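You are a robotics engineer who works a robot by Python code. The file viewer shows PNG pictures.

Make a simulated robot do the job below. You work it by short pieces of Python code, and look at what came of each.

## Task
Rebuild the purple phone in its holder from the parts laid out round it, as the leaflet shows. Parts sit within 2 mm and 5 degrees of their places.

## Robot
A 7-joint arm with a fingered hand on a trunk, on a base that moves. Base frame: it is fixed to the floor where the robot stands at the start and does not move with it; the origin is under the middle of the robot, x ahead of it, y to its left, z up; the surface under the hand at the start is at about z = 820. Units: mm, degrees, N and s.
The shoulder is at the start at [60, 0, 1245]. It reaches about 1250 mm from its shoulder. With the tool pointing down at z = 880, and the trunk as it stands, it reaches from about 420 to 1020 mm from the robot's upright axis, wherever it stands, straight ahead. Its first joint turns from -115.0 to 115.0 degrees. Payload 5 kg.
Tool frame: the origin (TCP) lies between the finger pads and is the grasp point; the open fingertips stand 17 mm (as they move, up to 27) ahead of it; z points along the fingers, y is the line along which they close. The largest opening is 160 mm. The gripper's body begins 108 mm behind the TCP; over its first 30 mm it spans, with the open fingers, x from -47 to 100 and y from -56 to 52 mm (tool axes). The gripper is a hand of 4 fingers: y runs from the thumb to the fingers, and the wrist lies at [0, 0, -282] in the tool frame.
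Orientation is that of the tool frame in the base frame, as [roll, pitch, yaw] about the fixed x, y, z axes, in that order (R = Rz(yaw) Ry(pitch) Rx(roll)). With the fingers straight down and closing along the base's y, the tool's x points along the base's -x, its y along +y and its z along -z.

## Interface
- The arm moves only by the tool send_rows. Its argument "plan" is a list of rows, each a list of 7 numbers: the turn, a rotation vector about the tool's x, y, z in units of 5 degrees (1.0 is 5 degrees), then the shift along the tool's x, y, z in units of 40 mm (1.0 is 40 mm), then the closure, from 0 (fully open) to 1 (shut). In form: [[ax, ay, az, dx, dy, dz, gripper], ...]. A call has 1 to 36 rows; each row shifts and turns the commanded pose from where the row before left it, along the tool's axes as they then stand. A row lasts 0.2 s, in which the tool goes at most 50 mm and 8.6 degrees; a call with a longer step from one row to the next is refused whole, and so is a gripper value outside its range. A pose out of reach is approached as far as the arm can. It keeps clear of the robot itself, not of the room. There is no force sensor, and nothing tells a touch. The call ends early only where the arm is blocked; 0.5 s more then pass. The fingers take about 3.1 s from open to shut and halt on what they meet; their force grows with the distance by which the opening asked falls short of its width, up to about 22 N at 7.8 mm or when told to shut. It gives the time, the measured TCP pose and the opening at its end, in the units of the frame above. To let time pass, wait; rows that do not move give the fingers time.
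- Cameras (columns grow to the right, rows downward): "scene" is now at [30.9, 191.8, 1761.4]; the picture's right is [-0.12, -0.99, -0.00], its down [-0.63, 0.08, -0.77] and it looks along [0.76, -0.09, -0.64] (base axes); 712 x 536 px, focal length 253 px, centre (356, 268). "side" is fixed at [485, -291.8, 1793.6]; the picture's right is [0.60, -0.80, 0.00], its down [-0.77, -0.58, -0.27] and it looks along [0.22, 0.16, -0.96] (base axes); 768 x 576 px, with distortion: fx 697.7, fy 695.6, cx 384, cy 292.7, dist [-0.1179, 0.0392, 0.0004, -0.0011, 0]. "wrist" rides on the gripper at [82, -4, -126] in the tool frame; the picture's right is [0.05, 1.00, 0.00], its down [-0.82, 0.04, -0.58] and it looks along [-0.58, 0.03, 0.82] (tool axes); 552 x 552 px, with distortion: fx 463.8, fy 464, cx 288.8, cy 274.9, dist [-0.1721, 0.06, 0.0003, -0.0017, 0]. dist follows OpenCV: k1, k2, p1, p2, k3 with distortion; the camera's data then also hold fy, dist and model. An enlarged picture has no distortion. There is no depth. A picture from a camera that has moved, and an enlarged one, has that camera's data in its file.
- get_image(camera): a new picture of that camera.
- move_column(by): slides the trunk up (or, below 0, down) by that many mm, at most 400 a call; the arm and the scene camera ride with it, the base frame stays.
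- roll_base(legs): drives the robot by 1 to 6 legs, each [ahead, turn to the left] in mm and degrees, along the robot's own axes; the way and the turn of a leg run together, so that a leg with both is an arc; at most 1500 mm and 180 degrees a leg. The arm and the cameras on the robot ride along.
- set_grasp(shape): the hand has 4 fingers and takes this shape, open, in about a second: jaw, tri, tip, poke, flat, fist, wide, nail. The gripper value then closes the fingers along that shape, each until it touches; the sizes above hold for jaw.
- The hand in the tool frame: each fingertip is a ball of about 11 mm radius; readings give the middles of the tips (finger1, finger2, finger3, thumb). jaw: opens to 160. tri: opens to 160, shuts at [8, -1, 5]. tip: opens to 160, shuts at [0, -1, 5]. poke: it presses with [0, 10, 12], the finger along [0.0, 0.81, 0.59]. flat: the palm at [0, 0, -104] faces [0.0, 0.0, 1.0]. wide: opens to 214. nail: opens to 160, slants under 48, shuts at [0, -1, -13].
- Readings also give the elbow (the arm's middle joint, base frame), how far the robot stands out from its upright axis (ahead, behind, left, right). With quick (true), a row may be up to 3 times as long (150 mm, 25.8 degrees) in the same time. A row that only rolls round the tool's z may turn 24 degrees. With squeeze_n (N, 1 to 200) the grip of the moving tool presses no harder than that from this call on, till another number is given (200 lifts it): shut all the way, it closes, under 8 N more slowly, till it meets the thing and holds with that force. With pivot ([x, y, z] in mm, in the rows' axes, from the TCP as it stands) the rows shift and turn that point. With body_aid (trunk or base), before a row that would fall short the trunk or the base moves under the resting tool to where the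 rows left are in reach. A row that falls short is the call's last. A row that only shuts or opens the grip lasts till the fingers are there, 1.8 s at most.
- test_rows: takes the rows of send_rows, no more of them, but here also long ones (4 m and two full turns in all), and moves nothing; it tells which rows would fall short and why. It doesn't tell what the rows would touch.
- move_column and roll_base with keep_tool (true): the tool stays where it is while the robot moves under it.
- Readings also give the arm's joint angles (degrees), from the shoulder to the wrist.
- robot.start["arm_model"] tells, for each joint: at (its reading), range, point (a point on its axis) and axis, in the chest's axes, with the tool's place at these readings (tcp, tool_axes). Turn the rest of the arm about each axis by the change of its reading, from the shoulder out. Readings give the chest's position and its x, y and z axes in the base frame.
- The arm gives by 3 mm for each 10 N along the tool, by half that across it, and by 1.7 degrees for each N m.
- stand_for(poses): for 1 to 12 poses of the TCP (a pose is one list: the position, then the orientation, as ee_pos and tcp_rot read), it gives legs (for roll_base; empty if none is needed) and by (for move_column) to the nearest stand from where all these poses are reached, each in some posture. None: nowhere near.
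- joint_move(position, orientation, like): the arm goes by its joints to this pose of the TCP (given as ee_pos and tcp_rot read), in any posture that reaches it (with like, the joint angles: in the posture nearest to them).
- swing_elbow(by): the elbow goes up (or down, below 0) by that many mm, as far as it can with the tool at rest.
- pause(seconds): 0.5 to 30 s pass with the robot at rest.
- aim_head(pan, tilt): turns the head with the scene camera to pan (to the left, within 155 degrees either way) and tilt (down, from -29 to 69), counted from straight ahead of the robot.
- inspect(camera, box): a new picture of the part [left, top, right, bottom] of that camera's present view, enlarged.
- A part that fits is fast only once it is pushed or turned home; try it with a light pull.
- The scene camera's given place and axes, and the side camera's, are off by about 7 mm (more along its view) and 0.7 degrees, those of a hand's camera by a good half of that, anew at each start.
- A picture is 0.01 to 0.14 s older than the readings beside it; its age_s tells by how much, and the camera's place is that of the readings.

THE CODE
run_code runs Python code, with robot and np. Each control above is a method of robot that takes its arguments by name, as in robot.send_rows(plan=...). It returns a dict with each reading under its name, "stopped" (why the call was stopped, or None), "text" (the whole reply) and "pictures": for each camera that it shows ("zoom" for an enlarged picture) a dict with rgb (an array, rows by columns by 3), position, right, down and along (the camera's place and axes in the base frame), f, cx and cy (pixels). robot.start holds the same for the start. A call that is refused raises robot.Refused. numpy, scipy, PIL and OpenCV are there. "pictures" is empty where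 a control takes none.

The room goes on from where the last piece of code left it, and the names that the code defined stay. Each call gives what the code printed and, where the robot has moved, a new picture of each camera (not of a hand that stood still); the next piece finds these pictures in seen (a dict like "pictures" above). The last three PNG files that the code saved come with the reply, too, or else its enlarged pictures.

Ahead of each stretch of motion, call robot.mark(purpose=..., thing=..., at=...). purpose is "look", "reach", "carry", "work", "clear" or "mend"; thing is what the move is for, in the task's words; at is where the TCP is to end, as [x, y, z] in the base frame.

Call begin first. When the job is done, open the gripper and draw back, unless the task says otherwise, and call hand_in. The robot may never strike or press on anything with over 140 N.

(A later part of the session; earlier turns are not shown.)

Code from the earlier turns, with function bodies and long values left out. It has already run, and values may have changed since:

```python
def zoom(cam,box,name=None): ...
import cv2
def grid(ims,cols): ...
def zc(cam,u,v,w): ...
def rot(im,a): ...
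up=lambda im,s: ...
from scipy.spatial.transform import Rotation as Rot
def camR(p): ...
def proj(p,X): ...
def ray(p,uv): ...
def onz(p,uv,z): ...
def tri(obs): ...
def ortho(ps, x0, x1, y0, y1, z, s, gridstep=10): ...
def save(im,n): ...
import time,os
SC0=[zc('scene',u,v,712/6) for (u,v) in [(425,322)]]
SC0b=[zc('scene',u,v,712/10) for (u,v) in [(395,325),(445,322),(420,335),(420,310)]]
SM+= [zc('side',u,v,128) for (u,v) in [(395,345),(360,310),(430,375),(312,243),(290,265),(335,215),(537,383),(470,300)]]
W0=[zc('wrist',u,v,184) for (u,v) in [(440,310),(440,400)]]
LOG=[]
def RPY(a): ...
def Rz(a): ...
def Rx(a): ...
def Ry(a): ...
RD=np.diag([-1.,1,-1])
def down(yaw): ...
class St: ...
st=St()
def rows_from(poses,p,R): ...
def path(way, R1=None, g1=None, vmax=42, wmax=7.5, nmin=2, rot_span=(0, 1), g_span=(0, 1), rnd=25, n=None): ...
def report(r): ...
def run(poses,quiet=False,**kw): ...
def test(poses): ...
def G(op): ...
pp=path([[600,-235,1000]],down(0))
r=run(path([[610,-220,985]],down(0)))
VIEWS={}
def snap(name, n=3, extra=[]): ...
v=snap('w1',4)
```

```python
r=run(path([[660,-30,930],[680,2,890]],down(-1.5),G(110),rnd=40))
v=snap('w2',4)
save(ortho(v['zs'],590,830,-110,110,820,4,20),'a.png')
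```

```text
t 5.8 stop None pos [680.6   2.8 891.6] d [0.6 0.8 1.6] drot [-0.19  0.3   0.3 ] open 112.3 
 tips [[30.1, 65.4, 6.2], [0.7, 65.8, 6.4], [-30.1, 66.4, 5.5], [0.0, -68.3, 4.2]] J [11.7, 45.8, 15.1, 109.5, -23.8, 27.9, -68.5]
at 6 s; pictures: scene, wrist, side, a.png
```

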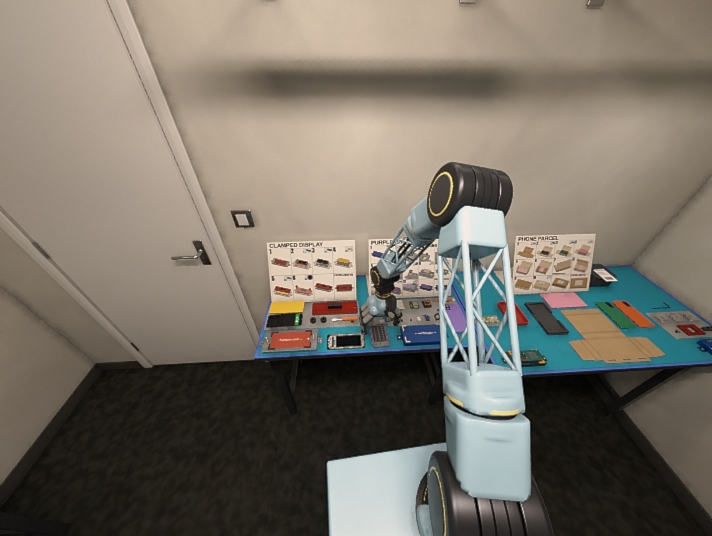

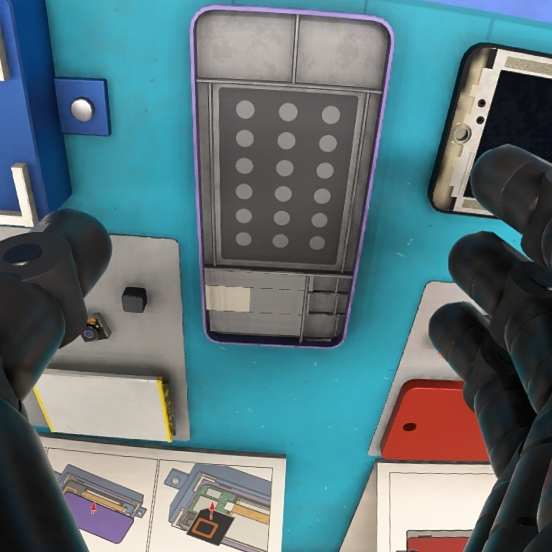

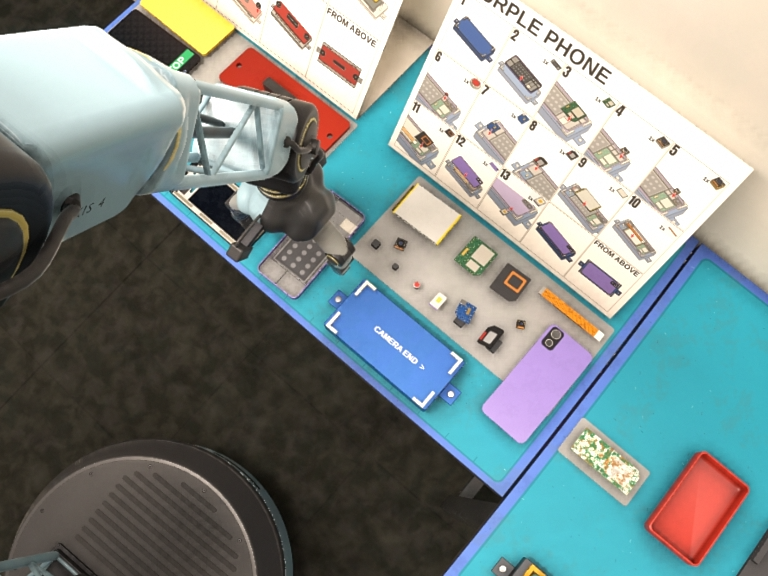

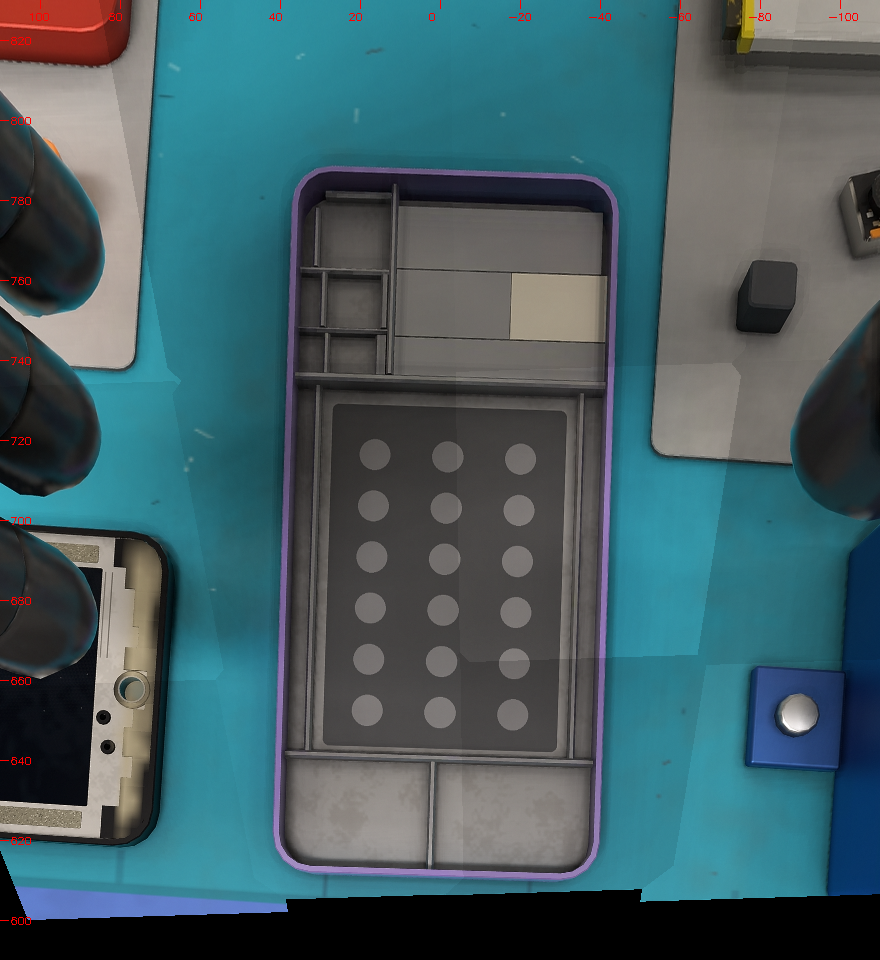

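```python
class View:
    def __init__(s,name,zs,kind,info=None):
        s.name=name;s.zs=list(zs);s.kind=kind;s.info=info
        s.C0=np.array(zs[0]['position'],float);s.R0=camR(zs[0]);s.C=s.C0.copy();s.R=s.R0.copy()
    def nrm(s,X):
        q=(np.asarray(X,float)-s.C)@s.R;return q[...,:2]/q[...,2:3]
    def pics(s):
        return [dict(p,position=s.C,right=s.R[:,0],down=s.R[:,1],along=s.R[:,2]) for p in s.zs]
    def ray(s,n):
        n=np.asarray(n,float);d=np.concatenate([n,np.ones_like(n[...,:1])],-1)@s.R.T;return d/np.linalg.norm(d,axis=-1,keepdims=True)
    def onz(s,n,z):
        d=s.ray(n);return s.C+d*((z-s.C[2])/d[...,2])[...,None]
    def sample(s,X,single=False):
        n=s.nrm(X);sh=n.shape[:-1];out=np.zeros(sh+(3,),np.uint8);best=np.full(sh,-1e9)
        lo=n.reshape(-1,2).min(0);hi=n.reshape(-1,2).max(0);cand=[]
        for p in s.zs:
            h,w=p['rgb'].shape[:2];f=p['f'];c=np.array([p['cx'],p['cy']])-0.5
            a=lo*f+c;b=hi*f+c
            if b[0]<0 or b[1]<0 or a[0]>w or a[1]>h: continue
            m=min(a[0],a[1],w-1-b[0],h-1-b[1]);cand.append((p,(m>0)*1e6+(m>0)*f*10+m))
        if not cand: return out,np.zeros(sh,bool)
        cand.sort(key=lambda t:-t[1])
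        if cand[0][1]>1e6 and (single or cand[0][0]['f']>=0.95*max(c[0]['f'] for c in cand)): cand=cand[:1]
        for p,_ in cand:
            h,w=p['rgb'].shape[:2];uv=(n*p['f']+np.array([p['cx'],p['cy']])-0.5).astype(np.float32)
            m=np.minimum(np.minimum(uv[...,0],w-1-uv[...,0]),np.minimum(uv[...,1],h-1-uv[...,1]))
            sc=np.where(m>0,m+np.round(np.log(p['f'])*5)*1000,-2e9)
            im=cv2.remap(p['rgb'],np.ascontiguousarray(uv[...,0]),np.ascontiguousarray(uv[...,1]),cv2.INTER_CUBIC)
            k=sc>best;out[k]=im[k];best[k]=sc[k]
        return out,best>-1e9
    def patch(s,X,half,res):
        n=int(round(2*half/res))|1;o=(np.arange(n)-(n-1)/2)*res
        yy,xx=np.meshgrid(X[1]-o,X[0]-o)
        return s.sample(np.stack([xx,yy,np.full_like(xx,X[2])],-1),True)
    def ortho(s,x0,x1,y0,y1,z,sc,gs=10):
        H=int((x1-x0)*sc);W=int((y1-y0)*sc)
        yy,xx=np.meshgrid(y1-(np.arange(W)+.5)/sc,x1-(np.arange(H)+.5)/sc)
        out,_=s.sample(np.stack([xx,yy,np.full_like(xx,z)],-1))
        if gs:
            for x in np.arange(np.ceil(x0/gs)*gs,x1,gs):
                r=int((x1-x)*sc);cv2.line(out,(0,r),(8,r),(255,0,0),1);cv2.putText(out,'%g'%x,(10,r+4),0,0.35,(255,0,0),1)
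            for y in np.arange(np.ceil(y0/gs)*gs,y1,gs):
                c=int((y1-y)*sc);cv2.line(out,(c,0),(c,8),(255,0,0),1);cv2.putText(out,'%g'%y,(c-12,20),0,0.35,(255,0,0),1)
        return out
V={'side':View('side',SM,'side'),'sc0':View('sc0',SC0+SC0b,'scene'),'w0':View('w0',W0,'wrist',dict(cmd=(np.array([459.7,-556.7,1108.1]),RPY(robot.start['tcp_rot'])),meas=(np.array(robot.start['ee_pos']),RPY(robot.start['tcp_rot']))))}
for k in ('w1','w2'): V[k]=View(k,VIEWS[k]['zs'],'wrist',VIEWS[k])
print([p.get('fy') for p in (SM[0],W0[0],SC0[0])],W0[0].keys())
# hand-picked seeds: pixel of the 3 px/mm side top view, height guess, patch half size
def sp(c,r): return np.array([900-r/3,60-c/3,820.])
seeds=[(123,538,822,6),(229,541,822,6),(116,724,822,6),(222,727,822,6),(172,651,822,6),(220,410,825,4),(220,457,825,4),
(640,737,845,7),(700,742,845,7),(780,746,845,7),(845,750,845,7),(892,754,845,6),(1056,775,826,6),(424,730,826,6),
(659,473,832,5),(777,471,830,6),(488,359,826,3),(1124,345,826,3),(998,203,829,14),(742,220,831,8),(805,255,831,10),(1272,294,829,8),(1268,344,829,7),(1428,186,829,8),(332,534,820,6),(1466,126,820,6),(270,317,820,5),(214,97,820,6),(581,103,832,6),(1010,628,849,5),(474,590,849,5),(455,854,849,5),(993,891,849,5)]
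LM=[]
def gray(im): return cv2.cvtColor(im,cv2.COLOR_RGB2GRAY).astype(np.float32)
def match(ref,X,v,half,search,res=0.15,Xr=None,blur=0.2):
    a,ok=ref.patch(X if Xr is None else Xr,half,res)
    if not ok.all(): return None
    b,ok2=v.patch(X,half+search,res)
    if ok2.mean()<0.5: return None
    f=lambda im:cv2.GaussianBlur(gray(im),(0,0),blur/res)-cv2.GaussianBlur(gray(im),(0,0),1.5/res)
    A=f(a);B=f(b);c=cv2.matchTemplate(B,A,cv2.TM_CCOEFF_NORMED)
    i,j=np.unravel_index(c.argmax(),c.shape)
    if not(0<i<c.shape[0]-1 and 0<j<c.shape[1]-1): return None
    di=0.5*(c[i-1,j]-c[i+1,j])/(c[i-1,j]-2*c[i,j]+c[i+1,j]);dj=0.5*(c[i,j-1]-c[i,j+1])/(c[i,j-1]-2*c[i,j]+c[i,j+1])
    off=np.array([-(i+di-(c.shape[0]-1)/2)*res,-(j+dj-(c.shape[1]-1)/2)*res,0])
    return off,float(c[i,j])
for (c,r_,z,h) in seeds:
    n=V['side'].nrm(sp(c,r_));X=V['side'].onz(n,z);L=dict(X=X,h=h,obs={'side':n});s=''
    for k in ('sc0','w0','w1','w2'):
        m=match(V['side'],X,V[k],h,6 if (k=='w2' or c>300) else 16,0.25) if k!='sc0' else match(V['side'],X,V[k],h,20,0.25,blur=0.4)
        if m and m[1]>0.6: L['obs'][k]=V[k].nrm(X+m[0]);s+=' %s %s %.2f'%(k,np.round(m[0][:2],1),m[1])
    LM.append(L);print(len(LM)-1,np.round(X),s)
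```

```text
[None, None, None] dict_keys(['position', 'right', 'down', 'along', 'f', 'cx', 'cy', 'age_s', 'rgb'])
0 [720.  18. 822.]  sc0 [1.7 8.3] 0.98 w2 [-5.1 -2.3] 0.97
1 [719. -17. 822.]  sc0 [2.1 8.8] 0.98 w2 [-4.9 -3. ] 0.98
2 [658.  21. 822.]  sc0 [  1.9 -10. ] 0.99
3 [657. -15. 822.]  sc0 [2.8 7.9] 0.98
4 [683.   2. 822.]  sc0 [14.6  7.7] 0.99 w2 [-5.8 -2.8] 0.98
5 [762. -15. 825.]  sc0 [1.8 9.6] 0.82 w2 [-4.4 -2.5] 0.94
6 [746. -15. 825.]  sc0 [1.1 9.4] 0.80 w2 [-4.6 -2.6] 0.93
7 [ 650. -157.  845.]  sc0 [4.4 9.7] 0.97 w1 [-3.5  0.6] 0.98
8 [ 648. -176.  845.]  sc0 [ 4.7 10. ] 0.97 w1 [-3.4  0.3] 0.96
9 [ 647. -202.  845.]  sc0 [ 5.  10.3] 0.97 w1 [-3.3 -0.1] 0.97
10 [ 646. -223.  845.]  sc0 [ 5.2 10.7] 0.97 w1 [-3.3 -0.4] 0.96
11 [ 644. -239.  845.]  sc0 [ 5.5 10.9] 0.98 w1 [-3.2 -0.7] 0.99
12 [ 641. -292.  826.]  sc0 [ 5.5 11.7] 0.67 w1 [-3.6 -1.2] 0.83
13 [656. -83. 826.]  sc0 [3.1 9.2] 0.74 w2 [-5.9 -4.1] 0.74
14 [ 739. -161.  832.]  w1 [-2.3  0.7] 0.65
15 [ 740. -200.  830.]  sc0 [ 4.3 11.3] 0.92 w1 [-1.9  0.2] 0.94
16 [ 779. -104.  826.]  sc0 [3.7 9.3] 0.83 w1 [-0.4  2.5] 0.90
17 [ 783. -315.  826.]  sc0 [-16.3  -5.2] 0.65 w1 [ 0.2 -1.9] 0.73
18 [ 829. -273.  829.]  sc0 [ 4.1 13.4] 0.94 w1 [-0.2 -0.6] 0.92
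19 [ 823. -189.  831.]  w1 [-1.7  0.7] 0.93
20 [ 811. -209.  831.]  sc0 [ 2.9 12.8] 0.86 w1 [-1.6  0.4] 0.75
21 [ 799. -363.  829.]  sc0 [ 5.7 14.1] 0.78 w1 [ 0.1 -2.3] 0.86
22 [ 783. -362.  829.]  sc0 [ 5.9 13.9] 0.84 w1 [-0.3 -2.3] 0.93
23 [ 835. -415.  829.]  sc0 [ 5.2 16.1] 0.91 w0 [1.  5.7] 0.86 w1 [ 0.  -2.4] 0.89
24 [722. -51. 820.]  sc0 [2.8 8.7] 0.96 w1 [-3.   2.4] 0.96 w2 [-4.6 -4. ] 0.95
25 [ 858. -429.  820.]  sc0 [ 5.1 16.7] 0.81 w0 [1.  5.5] 0.91 w1 [ 0.1 -2.2] 0.86
26 [794. -30. 820.]  sc0 [ 1.4 10.8] 0.69
27 [868. -11. 820.]  sc0 [-0.2 11. ] 0.95 w2 [-2.9 -1.9] 0.95
28 [ 861. -136.  832.]  sc0 [ 2.6 19.6] 0.86 w1 [0.6 1.8] 0.87
29 [ 685. -277.  849.]  sc0 [ 5.7 11.7] 0.83 w1 [-2.2 -1.3] 0.87
30 [ 697. -104.  849.]  sc0 [3.7 9. ] 0.81 w1 [-2.5  1.9] 0.78
31 [611. -98. 849.]  sc0 [5.  7.9] 0.64 w1 [-4.2  1.7] 0.76
32 [ 599. -272.  849.]  sc0 [ 7.  10.3] 0.76 w1 [-4.  -1.4] 0.80
at 6 s; pictures: none, as the robot has not moved
```

```python
from scipy.sparse import lil_matrix
for i,k in [(2,'sc0'),(4,'sc0'),(17,'sc0'),(28,'sc0')]: LM[i]['obs'].pop(k)
# nominal hand-eye from the given data
def he(v):
    p,R=v.info['meas'];return R.T@(v.C0-p),R.T@v.R0
for k in ('w0','w1','w2'): print(np.round(he(V[k])[0],2),np.round(he(V[k])[1].T,4).tolist())
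HE0=(np.mean([he(V[k])[0] for k in ('w0','w1','w2')],0),Rot.from_matrix([he(V[k])[1] for k in ('w0','w1','w2')]).mean().as_matrix())
HE=[HE0[0].copy(),HE0[1].copy()]
rv=lambda a:Rot.from_rotvec(a,degrees=True).as_matrix()
def toolpose(v):
    R=v.R@HE[1].T;return v.C-R@HE[0],R
def BA(LMs=None,verbose=True,sp_=0.5,sr_=0.15):
    LMs=[L for L in LM if len(L['obs'])>=2] if LMs is None else LMs
    names=[k for k in V if sum(k in L['obs'] for L in LMs)>=3];nv=len(names);idx={k:i for i,k in enumerate(names)}
    ob=[(idx[k],j,n) for j,L in enumerate(LMs) for k,n in L['obs'].items() if k in idx]
    vi=np.array([o[0] for o in ob]);li=np.array([o[1] for o in ob]);N=np.array([o[2] for o in ob])
    X0=np.array([L['X'] for L in LMs]);Cs=np.array([V[k].C for k in names]);Rs=np.array([V[k].R for k in names])
    dist=np.linalg.norm(X0[li]-Cs[vi],axis=1)
    sig=np.array([{'side':0.07,'scene':0.15,'wrist':0.06}[V[k].kind] for k in names])[vi]
    def unpack(x):
        c=x[:6*nv].reshape(nv,6);h=x[6*nv:6*nv+6]
        return Cs+c[:,:3],Rot.from_rotvec(c[:,3:],degrees=True).as_matrix()@Rs,HE0[0]+h[:3],rv(h[3:])@HE0[1],X0+x[6*nv+6:].reshape(-1,3),h
    def res(x):
        C,R,hp,hR,X,h=unpack(x)
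        q=np.einsum('ni,nij->nj',X[li]-C[vi],R[vi]);e=(q[:,:2]/q[:,2:]-N)*(dist/sig)[:,None]
        e=e/(1+(e**2).sum(1,keepdims=True)/9)**0.25
        out=[e.ravel()]
        for i,k in enumerate(names):
            v=V[k]
            if v.kind=='wrist':
                Rt=R[i]@hR.T;pt=C[i]-Rt@hp;pm,Rm=v.info['meas']
                out+=[(pt-pm)/sp_,Rot.from_matrix(Rt@Rm.T).as_rotvec(degrees=True)/sr_]
            else: out+=[(C[i]-v.C0)/7,Rot.from_matrix(R[i]@v.R0.T).as_rotvec(degrees=True)/0.6]
        out+=[h[:3]/3,h[3:]/0.35]
        return np.concatenate(out)
    x=np.zeros(6*nv+6+3*len(LMs));x[6*nv:6*nv+3]=HE[0]-HE0[0];x[6*nv+3:6*nv+6]=Rot.from_matrix(HE[1]@HE0[1].T).as_rotvec(degrees=True)
    # Gauss-Newton with grouped finite differences
    no=len(ob)
    for it in range(25):
        r0=res(x);J=np.zeros((len(r0),len(x)))
        for a in range(6*nv+6):
            d=x.copy();d[a]+=1e-5;J[:,a]=(res(d)-r0)/1e-5
        for a in range(3):
            d=x.copy();d[6*nv+6+a::3]+=1e-5;g=(res(d)-r0)[:2*no]/1e-5
            J[np.arange(2*no),6*nv+6+3*np.repeat(li,2)+a]=g
        Hh=J.T@J+1e-6*np.eye(len(x));dx=-np.linalg.solve(Hh,J.T@r0);t=1
        while (res(x+t*dx)**2).sum()>(r0**2).sum() and t>0.01:t/=2
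        x+=t*dx
        if np.abs(t*dx).max()<2e-3:break
    C,R,hp,hR,X,h=unpack(x);HE[0],HE[1]=hp,hR
    for i,k in enumerate(names): V[k].C,V[k].R=C[i],R[i]
    for j,L in enumerate(LMs): L['X']=X[j]
    q=np.einsum('ni,nij->nj',X[li]-C[vi],R[vi]);e=np.linalg.norm(q[:,:2]/q[:,2:]-N,axis=1)*dist
    for o,ee in zip(ob,e): LMs[o[1]].setdefault('err',{})[names[o[0]]]=ee
    if verbose:
        sd=np.sqrt(np.diag(np.linalg.inv(Hh)))
        print('hand-eye',np.round(h,2),'sd',np.round(sd[6*nv:6*nv+6],2))
        for i,k in enumerate(names):
            v=V[k];s='%s n=%d med %.3f max %.2f'%(k,(vi==i).sum(),np.median(e[vi==i]),e[vi==i].max())
            if v.kind=='wrist':
                pt,Rt=toolpose(v)
                for w in ('meas','cmd'): s+=' | -%s %s %s'%(w,np.round(pt-v.info[w][0],2),np.round(Rot.from_matrix(Rt@v.info[w][1].T).as_rotvec(degrees=True),2))
            else: s+=' %s %s'%(np.round(v.C-v.C0,1),np.round(Rot.from_matrix(v.R@v.R0.T).as_rotvec(degrees=True),2))
            print(s)
np.set_printoptions(suppress=True,linewidth=200)
BA()
for i,L in enumerate(LM): print(i,np.round(L['X'],1),{k:round(float(e),2) for k,e in L.get('err',{}).items()})
```

```text
[  82.7    -6.82 -125.99] [[0.0523, 0.9986, -0.0035], [-0.815, 0.0407, -0.578], [-0.5771, 0.0331, 0.816]]
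[  82.72   -5.52 -126.05] [[0.0502, 0.9987, -0.0016], [-0.8134, 0.0399, -0.5803], [-0.5795, 0.0304, 0.8144]]
[  83.46   -5.97 -124.94] [[0.0519, 0.9987, -0.0007], [-0.814, 0.0419, -0.5794], [-0.5785, 0.0306, 0.8151]]
hand-eye [-1.6   0.25  0.76 -0.01 -0.01  0.11] sd [2.67 2.6  2.63 0.18 0.22 0.18]
side n=32 med 0.019 max 0.12 [-1.6  0.  -3.6] [-0.03  0.1   0.18]
sc0 n=27 med 0.099 max 0.59 [-6.4 -1.5  7.7] [-0.11  0.06 -0.63]
w1 n=23 med 0.019 max 0.14 | -meas [ 0.14  0.1  -0.  ] [ 0.04  0.01 -0.01] | -cmd [ 0.14 -0.7   0.3 ] [-0.06  0.11 -0.01]
w2 n=8 med 0.014 max 0.04 | -meas [-0.1  -0.1  -0.02] [-0.03 -0.01 -0.01] | -cmd [0.5  0.7  1.58] [-0.23  0.3   0.29]
0 [713.6  15.5 827.8] {'side': 0.0, 'sc0': 0.02, 'w2': 0.01}
1 [712.7 -19.4 827.7] {'side': 0.0, 'sc0': 0.01, 'w2': 0.0}
2 [658.3  20.7 822. ] {}
3 [651.5 -17.3 827.8] {'side': 0.0, 'sc0': 0.01}
4 [676.5  -0.7 827.6] {'side': 0.02, 'w2': 0.01}
5 [755.2 -17.  830.2] {'side': 0.03, 'sc0': 0.43, 'w2': 0.02}
6 [739.7 -17.1 830.2] {'side': 0.0, 'sc0': 0.32, 'w2': 0.04}
7 [ 644.8 -158.1  850.4] {'side': 0.02, 'sc0': 0.05, 'w1': 0.02}
8 [ 643.2 -177.4  850.5] {'side': 0.04, 'sc0': 0.1, 'w1': 0.04}
9 [ 642.  -203.1  850.4] {'side': 0.03, 'sc0': 0.1, 'w1': 0.03}
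10 [ 640.8 -224.   850.3] {'side': 0.03, 'sc0': 0.06, 'w1': 0.03}
11 [ 639.6 -239.2  850.2] {'side': 0.04, 'sc0': 0.1, 'w1': 0.03}
12 [ 636.1 -292.   830.2] {'side': 0.07, 'sc0': 0.46, 'w1': 0.01}
13 [650.2 -84.4 830.8] {'side': 0.02, 'sc0': 0.13, 'w2': 0.02}
14 [ 733.1 -162.3  837.3] {'side': 0.05, 'w1': 0.03}
15 [ 734.2 -200.5  835.9] {'side': 0.01, 'sc0': 0.03, 'w1': 0.01}
16 [ 770.9 -105.8  834.4] {'side': 0.01, 'sc0': 0.06, 'w1': 0.01}
17 [ 776.4 -313.8  833.4] {'side': 0.0, 'w1': 0.0}
18 [ 822.3 -272.4  834.8] {'side': 0.01, 'sc0': 0.07, 'w1': 0.01}
19 [ 816.3 -188.8  835.3] {'side': 0.01, 'w1': 0.01}
20 [ 804.8 -209.4  835.6] {'side': 0.03, 'sc0': 0.2, 'w1': 0.03}
21 [ 792.8 -362.   835.1] {'side': 0.02, 'sc0': 0.03, 'w1': 0.02}
22 [ 776.4 -360.8  835.1] {'side': 0.01, 'sc0': 0.02, 'w1': 0.0}
23 [ 828.6 -413.   833.8] {'side': 0.01, 'sc0': 0.11, 'w1': 0.01}
24 [715.4 -53.  826.4] {'side': 0.07, 'sc0': 0.17, 'w1': 0.02, 'w2': 0.04}
25 [ 851.9 -426.7  824.6] {'side': 0.05, 'sc0': 0.05, 'w1': 0.03}
26 [787.5 -31.8 824.6] {'side': 0.06, 'sc0': 0.59}
27 [859.9 -13.3 825. ] {'side': 0.02, 'sc0': 0.15, 'w2': 0.01}
28 [ 852.9 -136.8  838.8] {'side': 0.07, 'w1': 0.05}
29 [ 679.3 -277.1  854.7] {'side': 0.01, 'sc0': 0.08, 'w1': 0.02}
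30 [ 690.7 -105.7  855.5] {'side': 0.04, 'sc0': 0.11, 'w1': 0.02}
31 [606.3 -99.8 855.5] {'side': 0.02, 'sc0': 0.3, 'w1': 0.04}
32 [ 595.  -271.9  854.8] {'side': 0.12, 'sc0': 0.37, 'w1': 0.14}
at 6 s; pictures: none, as the robot has not moved
```

```python
def sweep(n,ref,views,zs,half,res=0.25):
    best=[]
    f=lambda im:(lambda g:(g-g.mean())/(g.std()+1e-6))(cv2.GaussianBlur(gray(im),(0,0),1.0)-cv2.GaussianBlur(gray(im),(0,0),6))
    for z in zs:
        X=ref.onz(n,z);a,ok=ref.patch(X,half,res)
        if not ok.all(): best.append(-1);continue
        A=f(a);cs=[]
        for v in views:
            b,ok=v.patch(X,half,res)
            if ok.all(): cs.append((A*f(b)).mean())
        best.append(max(cs) if cs else -1)
    i=int(np.argmax(best));return zs[i],best[i]
im=V['side'].ortho(585,890,-440,90,826,3,0)
g=gray(im);cs=cv2.goodFeaturesToTrack(cv2.GaussianBlur(g,(0,0),1),420,0.002,16,mask=cv2.erode((g>0).astype(np.uint8),np.ones((25,25))),blockSize=7)[:,0]
t0=time.time();n_add=0
for c,r_ in cs:
    n=V['side'].nrm([890-(r_+.5)/3,90-(c+.5)/3,826])
    z,s=sweep(n,V['side'],[V['w1'],V['w2']],np.r_[np.arange(824,841,1.),849.5,850.5,854,855.5],3)
    if s<0.8: continue
    X=V['side'].onz(n,z);L=dict(X=X,h=3,obs={'side':n})
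    for k in ('sc0','w0','w1','w2'):
        m=match(V['side'],X,V[k],3,1.5 if k!='w0' else 8,0.15,blur=0.5 if k=='sc0' else 0.25)
        if m and m[1]>0.9: L['obs'][k]=V[k].nrm(X+m[0])
    if len(L['obs'])>=2: LM.append(L);n_add+=1
print(n_add,time.time()-t0)
BA()
o=im.copy()
for i,L in enumerate(LM):
    if 'err' not in L: continue
    X=V['side'].onz(V['side'].nrm(L['X']),826);c=(int((90-X[1])*3),int((890-X[0])*3))
    cv2.circle(o,c,3,(255,0,0) if max(L['err'].values())>0.15 else (0,120,0),1);cv2.putText(o,'%.1f'%(L['X'][2]-800),(c[0]+3,c[1]-3),0,0.35,(200,0,0),1)
save(o,'a.png')
```

```text
238 16.777871131896973
hand-eye [-0.58  0.19  1.41  0.02  0.33  0.15] sd [2.65 2.57 2.59 0.13 0.21 0.12]
side n=270 med 0.030 max 6.99 [ 3.6  0.4 -2.4] [-0.07  0.56  0.15]
sc0 n=202 med 0.085 max 1.06 [-3.1  0.9 10.9] [-0.22  0.43 -0.68]
w0 n=34 med 0.041 max 0.32 | -meas [-0.01 -0.09 -0.39] [ 0.02  0.03 -0.  ] | -cmd [ 0.79 -0.09 -0.29] [ 0.02  0.03 -0.  ]
w1 n=154 med 0.023 max 1.18 | -meas [0.27 0.23 0.6 ] [-0.03  0.01 -0.02] | -cmd [ 0.27 -0.57  0.9 ] [-0.13  0.11 -0.02]
w2 n=113 med 0.021 max 0.15 | -meas [-0.25 -0.12 -0.25] [-0.    0.02 -0.01] | -cmd [0.35 0.68 1.35] [-0.19  0.32  0.29]
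at 6 s; pictures: a.png
```

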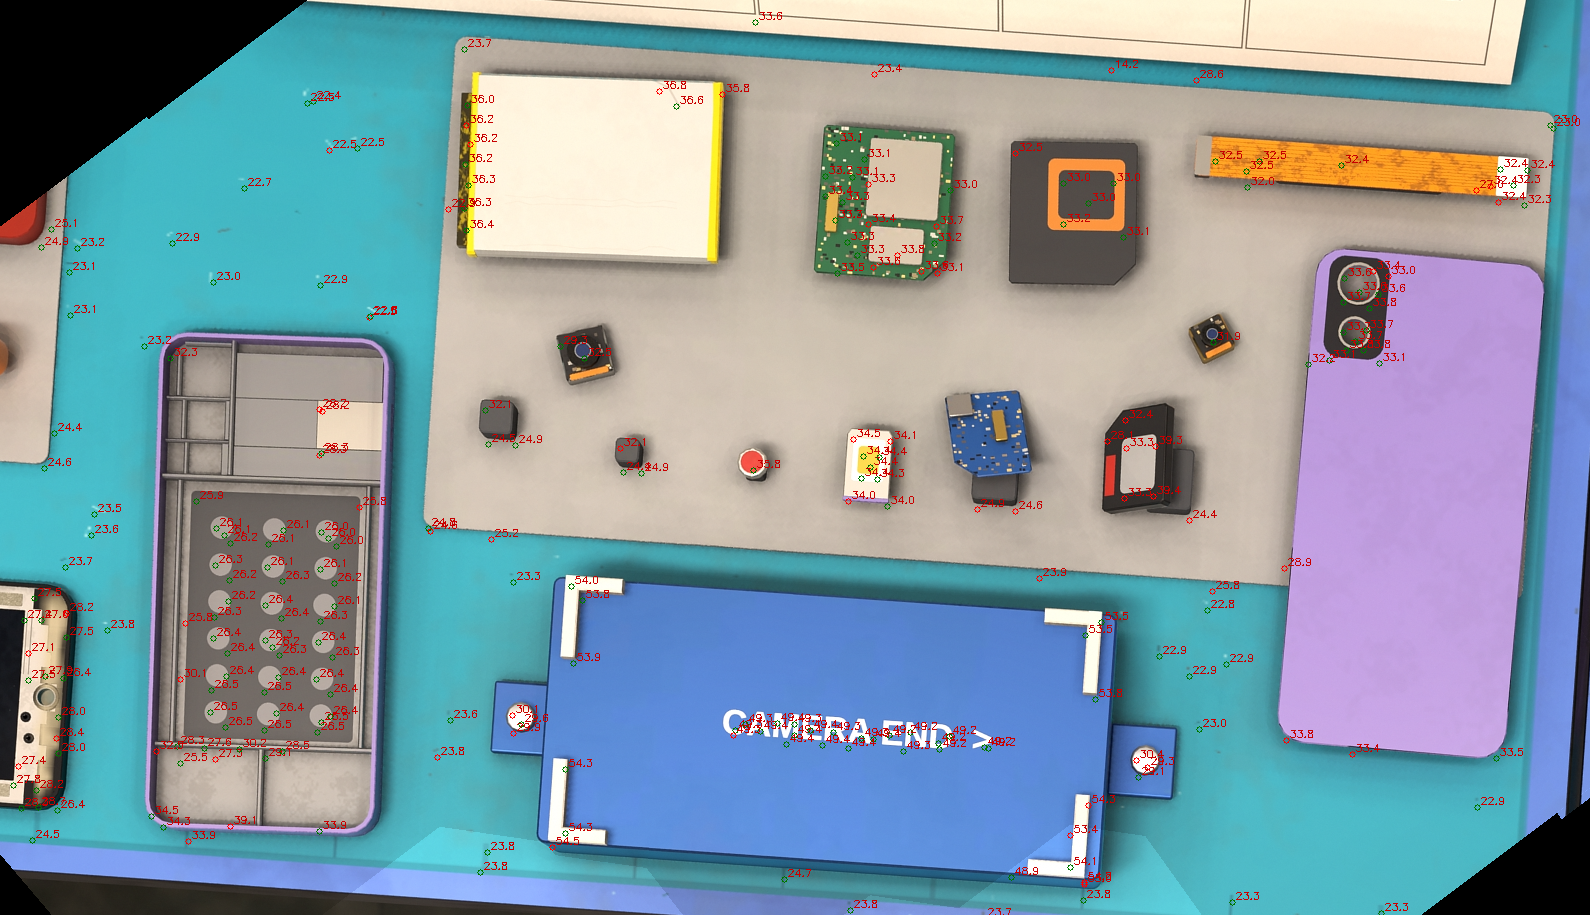

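```python
def prune(th={'side':0.2,'scene':0.45,'wrist':0.2}):
    global LM
    for L in LM:
        for k,e in list(L.get('err',{}).items()):
            if k in L['obs'] and e>th[V[k].kind]: L['obs'].pop(k)
        L.pop('err',None)
    LM[:]=[L for L in LM if len(L['obs'])>=2]
prune()
for L in LM:
    a,ok=V['side'].patch(L['X'],3,0.3);a=a.reshape(-1,3).astype(float)
    teal=((a[:,1]-a[:,0])>50).mean()
    X=L['X'];pl=822.4+(860-X[0])*0.0055+X[1]*0.002
    if teal>0.7 and abs(X[2]-pl)<0.6 and len(L['obs'])>=2: L['plane']='table'
    elif 848.8<X[2]<849.7 and 630<X[0]<660: L['plane']='holder'
    elif 825.9<X[2]<826.7 and -25<X[1]<28 and 645<X[0]<722: L['plane']='dots'
print({p:sum(L.get('plane')==p for L in LM) for p in ('table','holder','dots')})
def BA(LMs=None,verbose=True,sp_=0.5,sr_=0.15,hsig=3,show=None):
    LMs=[L for L in LM if len(L['obs'])>=2] if LMs is None else LMs
    names=[k for k in V if sum(k in L['obs'] for L in LMs)>=3];nv=len(names);idx={k:i for i,k in enumerate(names)}
    ob=[(idx[k],j,n) for j,L in enumerate(LMs) for k,n in L['obs'].items() if k in idx]
    vi=np.array([o[0] for o in ob]);li=np.array([o[1] for o in ob]);N=np.array([o[2] for o in ob]);no=len(ob)
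    X0=np.array([L['X'] for L in LMs]);Cs=np.array([V[k].C for k in names]);Rs=np.array([V[k].R for k in names])
    dist=np.linalg.norm(X0[li]-Cs[vi],axis=1)
    sig=np.array([{'side':0.07,'scene':0.2,'wrist':0.06}[V[k].kind] for k in names])[vi]
    pls=sorted({L['plane'] for L in LMs if 'plane' in L});pj=np.array([j for j,L in enumerate(LMs) if 'plane' in L],int);pk=np.array([pls.index(LMs[j]['plane']) for j in pj],int)
    z0=np.array([X0[pj[pk==a],2].mean() for a in range(len(pls))]);nc=6*nv+6+len(pls)
    def unpack(x):
        c=x[:6*nv].reshape(nv,6);h=x[6*nv:6*nv+6]
        return Cs+c[:,:3],Rot.from_rotvec(c[:,3:],degrees=True).as_matrix()@Rs,HE0[0]+h[:3],rv(h[3:])@HE0[1],X0+x[nc:].reshape(-1,3),h
    def res(x):
        C,R,hp,hR,X,h=unpack(x)
        q=np.einsum('ni,nij->nj',X[li]-C[vi],R[vi]);e=(q[:,:2]/q[:,2:]-N)*(dist/sig)[:,None]
        e=e/(1+(e**2).sum(1,keepdims=True)/4)**0.25
        ep=(X[pj,2]-(z0+x[6*nv+6:nc])[pk])/0.1;ep=ep/(1+ep**2/4)**0.25
        out=[e.ravel(),ep]
        for i,k in enumerate(names):
            v=V[k]
            if v.kind=='wrist':
                Rt=R[i]@hR.T;pt=C[i]-Rt@hp;pm,Rm=v.info['meas']
                out+=[(pt-pm)/sp_,Rot.from_matrix(Rt@Rm.T).as_rotvec(degrees=True)/sr_]
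            else: out+=[(C[i]-v.C0)/7,Rot.from_matrix(R[i]@v.R0.T).as_rotvec(degrees=True)/0.6]
        out+=[(h[:3]-HEP[0])/HEP[1],h[3:]/0.35]
        return np.concatenate(out)
    x=np.zeros(nc+3*len(LMs));x[6*nv:6*nv+3]=HE[0]-HE0[0];x[6*nv+3:6*nv+6]=Rot.from_matrix(HE[1]@HE0[1].T).as_rotvec(degrees=True)
    import scipy.sparse as sps
    for it in range(25):
        r0=res(x);J=np.zeros((len(r0),len(x)))
        for a in range(nc):
            d=x.copy();d[a]+=1e-5;J[:,a]=(res(d)-r0)/1e-5
        for a in range(3):
            d=x.copy();d[nc+a::3]+=1e-5;g=(res(d)-r0)/1e-5
            J[np.arange(2*no),nc+3*np.repeat(li,2)+a]=g[:2*no]
            J[2*no+np.arange(len(pj)),nc+3*pj+a]=g[2*no:2*no+len(pj)]
        Js=sps.csr_matrix(J);Hh=(Js.T@Js).toarray()+1e-6*np.eye(len(x));dx=-np.linalg.solve(Hh,Js.T@r0);t=1
        while (res(x+t*dx)**2).sum()>(r0**2).sum() and t>0.01:t/=2
        x+=t*dx
        if np.abs(t*dx[:nc]).max()<2e-3:break
    C,R,hp,hR,X,h=unpack(x);HE[0],HE[1]=hp,hR
    for i,k in enumerate(names): V[k].C,V[k].R=C[i],R[i]
    for j,L in enumerate(LMs): L['X']=X[j]
    q=np.einsum('ni,nij->nj',X[li]-C[vi],R[vi]);e=np.linalg.norm(q[:,:2]/q[:,2:]-N,axis=1)*dist
    for o,ee in zip(ob,e): LMs[o[1]].setdefault('err',{})[names[o[0]]]=ee
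    PL.update(zip(pls,z0+x[6*nv+6:nc]))
    if verbose:
        sd=np.sqrt(np.diag(np.linalg.inv(Hh)))
        print('hand-eye',np.round(h,2),'sd',np.round(sd[6*nv:6*nv+6],2),{k:round(float(v),2) for k,v in PL.items()})
        for i,k in enumerate(names):
            if show and k not in show: continue
            v=V[k];s='%s n=%d med %.3f max %.2f'%(k,(vi==i).sum(),np.median(e[vi==i]),e[vi==i].max())
            if v.kind=='wrist':
                pt,Rt=toolpose(v)
                for w in ('meas','cmd'): s+=' | -%s %s %s'%(w,np.round(pt-v.info[w][0],2),np.round(Rot.from_matrix(Rt@v.info[w][1].T).as_rotvec(degrees=True),2))
            else: s+=' %s %s'%(np.round(v.C-v.C0,1),np.round(Rot.from_matrix(v.R@v.R0.T).as_rotvec(degrees=True),2))
            print(s)
PL={};HEP=[np.zeros(3),np.array([3.,3,3])]
BA();prune();BA()
def toolview(zs):
    v=View('t',zs,'wrist');v.C=HE[0].copy();v.R=HE[1].copy();return v
def camimg(v,n0,half,size=700):
    # virtual picture of view v round normalised point n0
    o=(np.arange(size)-(size-1)/2)*2*half/size
    xx,yy=np.meshgrid(n0[0]+o,n0[1]+o);X=v.C+np.stack([xx,yy,np.ones_like(xx)],-1)@v.R.T*100
    im,_=v.sample(X);return im,(lambda P:(v.nrm(P)-n0)*size/(2*half)+(size-1)/2)
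def gam(im,g=0.5): return (255*(im/255.)**g).astype(np.uint8)
def ballring(v,c,r):
    d=c-v.C;D=np.linalg.norm(d);d/=D;a=np.cross(d,[0.3,0.5,0.1]);a/=np.linalg.norm(a);b=np.cross(d,a);t=np.linspace(0,2*np.pi,90)[:,None]
    return c-d*r*r/D+(a*np.cos(t)+b*np.sin(t))*r*np.sqrt(1-r*r/D/D)
def poly(im,P,col=(255,0,0),closed=False): cv2.polylines(im,[np.round(np.asarray(P)*16).astype(np.int32)],closed,col,1,cv2.LINE_AA,4)
tv=toolview(VIEWS['w2']['zs']);ims=[]
tips=np.array([[30,66,6],[0,66,6],[-30,66,6],[0,-68,4.]])
for c in (tips[1],tips[3]):
    im,f=camimg(tv,tv.nrm(c),0.27,760);im=gam(im)
    for t_ in tips: poly(im,f(ballring(tv,t_,11)))
    ims.append(im)
save(grid(ims[::-1],2),'a.png')
```

```text
{'table': 32, 'holder': 22, 'dots': 40}
hand-eye [-1.83 -0.07  0.84  0.18 -0.01  0.02] sd [2.56 2.56 2.57 0.09 0.09 0.11] {'dots': 827.2, 'holder': 850.46, 'table': 824.53}
side n=248 med 0.025 max 0.20 [ 1.1  2.  -1.7] [-0.24  0.23  0.29]
sc0 n=191 med 0.087 max 0.44 [-6.9  1.3  7.2] [-0.38  0.08 -0.55]
w0 n=31 med 0.030 max 0.14 | -meas [-0.03 -0.03 -0.29] [-0.    0.02 -0.  ] | -cmd [ 0.77 -0.03 -0.19] [-0.    0.02 -0.  ]
w1 n=149 med 0.020 max 0.13 | -meas [0.26 0.2  0.65] [-0.03 -0.01 -0.01] | -cmd [ 0.26 -0.6   0.95] [-0.13  0.09 -0.01]
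w2 n=107 med 0.019 max 0.10 | -meas [-0.19 -0.17 -0.39] [-0.  0.  0.] | -cmd [0.41 0.63 1.21] [-0.2   0.31  0.3 ]
hand-eye [-1.83 -0.07  0.84  0.18 -0.01  0.02] sd [2.56 2.56 2.57 0.09 0.09 0.11] {'dots': 827.2, 'holder': 850.46, 'table': 824.53}
side n=248 med 0.025 max 0.20 [ 1.1  2.  -1.7] [-0.24  0.23  0.29]
sc0 n=191 med 0.087 max 0.44 [-6.9  1.3  7.2] [-0.38  0.08 -0.55]
w0 n=31 med 0.030 max 0.14 | -meas [-0.03 -0.03 -0.29] [-0.    0.02 -0.  ] | -cmd [ 0.77 -0.03 -0.19] [-0.    0.02 -0.  ]
w1 n=149 med 0.020 max 0.13 | -meas [0.27 0.2  0.65] [-0.03 -0.01 -0.01] | -cmd [ 0.27 -0.6   0.95] [-0.13  0.09 -0.01]
w2 n=107 med 0.019 max 0.10 | -meas [-0.19 -0.17 -0.39] [-0.  0.  0.] | -cmd [0.41 0.63 1.21] [-0.2   0.31  0.3 ]
at 6 s; pictures: a.png
```

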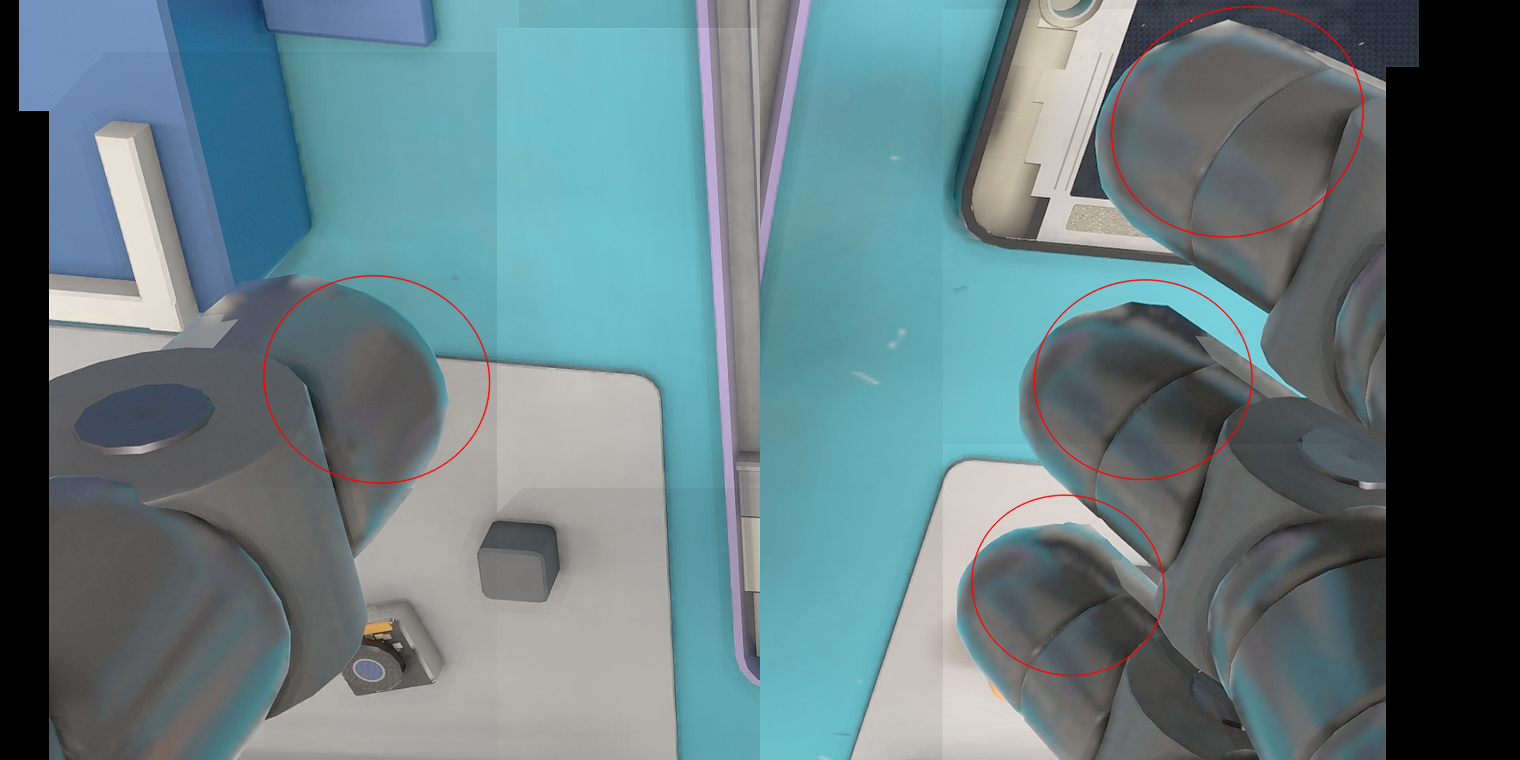

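```python
def uvof(cam,X):
    p=robot.get_image(camera=cam)['pictures'][cam];return proj(p,X)
def extview(cam,Xs,w,base):
    zs=[zc(cam,*uvof(cam,X),w) for X in Xs]
    v=View('e',zs,cam);b=V[base]
    v.C=b.C+(v.C0-b.C0);v.R=b.R@b.R0.T@v.R0;return v
pt,Rt=toolpose(V['w2']);Wt=tips@Rt.T+pt
e_side=extview('side',[Wt[3],Wt[1]],100,'side');e_sc=extview('scene',[Wt[3],Wt[1],[700,0,826]],90,'sc0')
print(e_sc.C0,V['sc0'].C0,e_sc.R0-V['sc0'].R0)
ims=[]
for v,c,h in ((e_side,Wt[3],0.035),(e_sc,Wt[3],0.035),(e_sc,Wt[1],0.045),(V['w2'],Wt[3],0.2)):
    im,f=camimg(v,v.nrm(c),h,600);im=gam(im,0.6)
    for t_ in Wt: poly(im,f(ballring(v,t_,11)))
    ims.append(im)
save(grid(ims,2),'a.png')
```

```text
[  31.2  192.1 1761.4] [  30.9  191.8 1761.4] [[-0.00000796 -0.00022444 -0.00018784]
 [ 0.00000095 -0.00011235 -0.00010371]
 [ 0.00018687  0.00017395 -0.00020927]]
at 6 s; pictures: a.png
```

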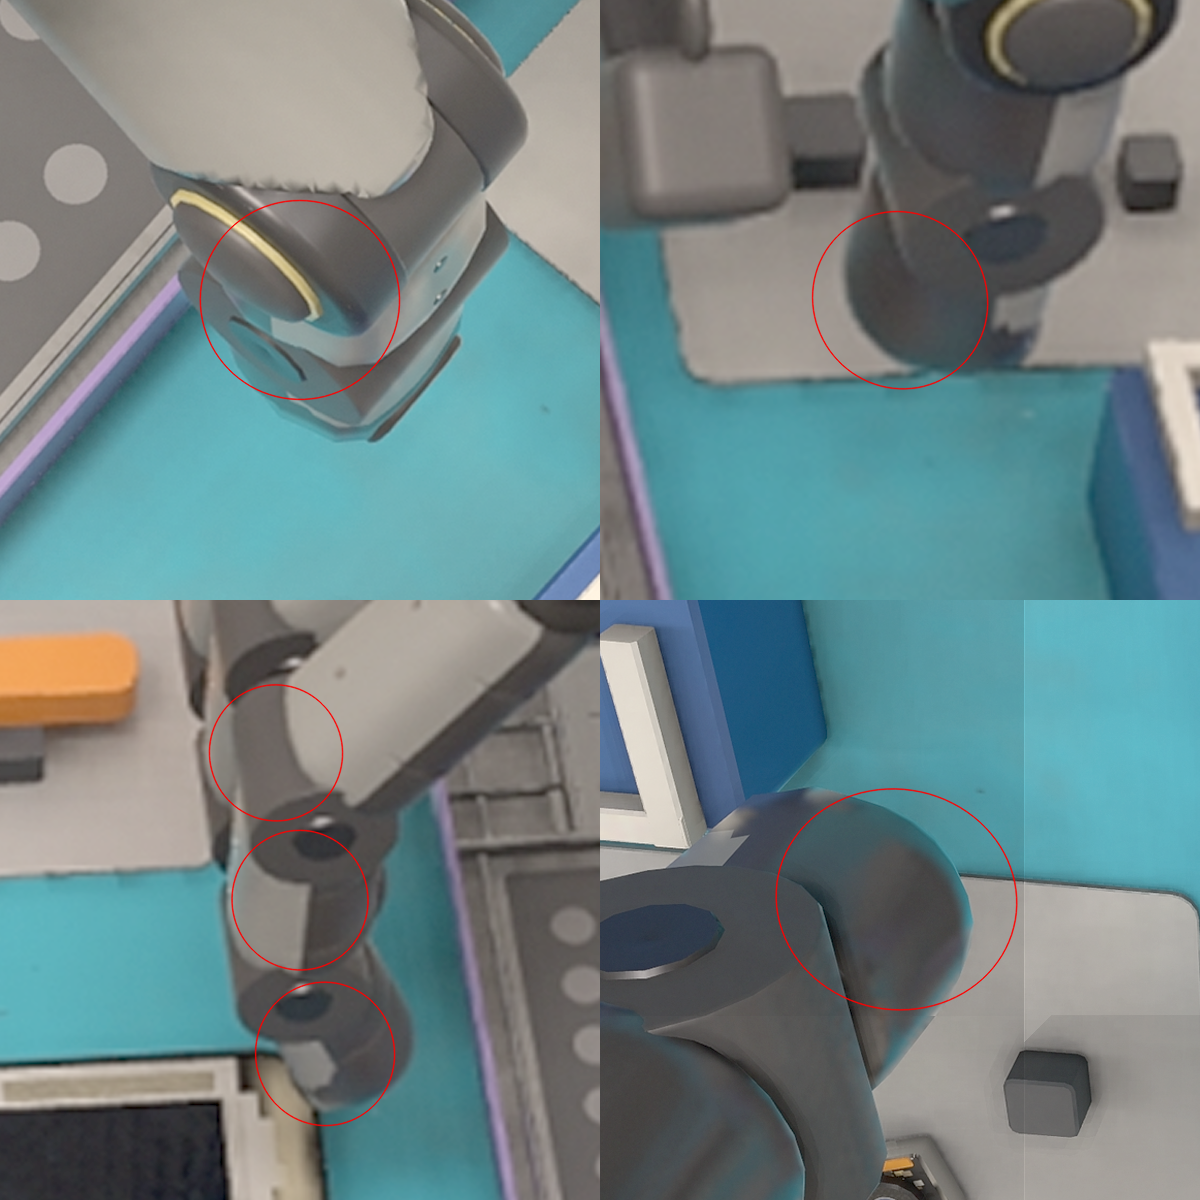

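```python
HEP=[np.array([0,3.3,0.]),np.array([3,0.5,3])]
BA()
def T_(x,y,z,yaw): return (np.array([x,y,z],float),Rz(yaw))
def app(T,P): return np.asarray(P,float)@T[1].T+T[0]
def inv(T): return (-T[1].T@T[0],T[1].T)
def mul(A,B): return (A[1]@B[0]+A[0],A[1]@B[1])
def yawof(T): return np.degrees(np.arctan2(T[1][1,0],T[1][0,0]))
def fmt(T): return '%s rpy %s'%(np.round(T[0],2),np.round(Rot.from_matrix(T[1]).as_euler('xyz',degrees=True),2))
def rect(v,T,u0,u1,v0,v1,h,sc,gs=5,g=0.75,lines=None):
    W=int((u1-u0)*sc);H=int((v1-v0)*sc)
    uu,vv=np.meshgrid(u0+(np.arange(W)+.5)/sc,v1-(np.arange(H)+.5)/sc)
    out,_=v.sample(app(T,np.stack([uu,vv,np.full_like(uu,h)],-1)));out=gam(out,g)
    if gs:
        for x in np.arange(np.ceil(v0/gs)*gs,v1,gs):
            r=int((v1-x)*sc);cv2.line(out,(0,r),(8,r),(255,0,0),1);cv2.putText(out,'%g'%x,(10,r+4),0,0.35,(255,0,0),1)
        for y in np.arange(np.ceil(u0/gs)*gs,u1,gs):
            c=int((y-u0)*sc);cv2.line(out,(c,0),(c,8),(255,0,0),1);cv2.putText(out,'%g'%y,(c-10,20),0,0.35,(255,0,0),1)
    if lines:
        Ti=inv(T);C=app(Ti,v.C)
        for P,col in lines:
            Q=app(Ti,P);Q=C+(Q-C)*((h-C[2])/(Q[:,2:]-C[2]))
            poly(out,np.stack([(Q[:,0]-u0)*sc-.5,(v1-Q[:,1])*sc-.5],-1),col)
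    return out
def profile(v,T,axis,a0,a1,b0,b1,h,res=0.04):
    a=np.arange(a0,a1,res);b=np.linspace(b0,b1,30);A,B=np.meshgrid(a,b)
    P=np.stack([A,B,np.full_like(A,h)],-1) if axis=='u' else np.stack([B,A,np.full_like(A,h)],-1)
    im,ok=v.sample(app(T,P),True);return a,im.astype(float).mean(0)
from scipy.ndimage import gaussian_filter1d
from scipy.signal import find_peaks
def edges(v,T,axis,a0,a1,b0,b1,h,th=25):
    a,p=profile(v,T,axis,a0,a1,b0,b1,h);d=gaussian_filter1d(p,2,axis=0,order=1)/0.04;m=np.linalg.norm(d,axis=1)/1.73
    pk,_=find_peaks(m,height=th,prominence=th*0.5)
    return [(round(float(a[i]+0.04*0.5*(m[i-1]-m[i+1])/(m[i-1]-2*m[i]+m[i+1])),2),int(m[i]*np.sign(d[i].sum()))) for i in pk]
ZT=PL['table']
Tf=T_(695.5,1.5,ZT,-1.6)
for it in range(2):
  for k in ('w2','side'):
    print(k)
    for b in ((-65,-45),(45,65)): print(' v',b,edges(V[k],Tf,'v',-42,-33,*b,9.4,60),edges(V[k],Tf,'v',33,42,*b,9.4,60))
    print(' u',edges(V[k],Tf,'u',-86,-76,-20,-5,9.4,60),edges(V[k],Tf,'u',76,86,-20,-5,9.4,60))
  break
save(np.vstack([rect(V[k],Tf,-90,90,-43,43,9.4,8) for k in ('w2','side')]),'a.png')
```

```text
hand-eye [-1.83  3.26  0.85  0.18 -0.01  0.03] sd [2.56 0.5  2.57 0.09 0.09 0.11] {'dots': 827.19, 'holder': 850.45, 'table': 824.51}
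side n=248 med 0.025 max 0.20 [ 1.1  5.3 -1.7] [-0.23  0.23  0.28]
sc0 n=191 med 0.087 max 0.44 [-6.9  4.6  7.2] [-0.38  0.08 -0.55]
w0 n=31 med 0.030 max 0.14 | -meas [-0.03 -0.03 -0.3 ] [ 0.    0.02 -0.  ] | -cmd [ 0.77 -0.03 -0.2 ] [ 0.    0.02 -0.  ]
w1 n=149 med 0.020 max 0.13 | -meas [0.29 0.19 0.65] [-0.03 -0.01 -0.  ] | -cmd [ 0.29 -0.61  0.95] [-0.13  0.09 -0.  ]
w2 n=107 med 0.019 max 0.10 | -meas [-0.22 -0.19 -0.38] [-0.    0.    0.01] | -cmd [0.38 0.61 1.22] [-0.19  0.31  0.31]
w2
 v (-65, -45) [(-38.05, 166), (-36.83, -311), (-35.59, 111)] [(36.13, 337), (37.37, -132)]
 v (45, 65) [(-38.65, 176), (-37.19, -232), (-36.34, 145), (-34.93, 93)] [(35.76, 196), (37.2, -157)]
 u [(-83.86, 87), (-83.44, 115), (-83.11, 108), (-81.9, -431), (-80.12, 88)] [(78.99, 264), (80.25, -132)]
side
 v (-65, -45) [(-40.69, -70), (-38.39, 176), (-36.82, -123), (-33.5, 165)] [(33.85, -137), (36.11, 355), (37.42, -143)]
 v (45, 65) [(-41.04, -62), (-38.73, 148), (-36.82, 94)] [(33.44, -118), (35.72, 329), (37.1, -131)]
 u [(-83.33, 128), (-81.88, -288), (-80.29, 68)] [(77.07, -127), (79.0, 252), (80.35, -246)]
at 6 s; pictures: a.png
```

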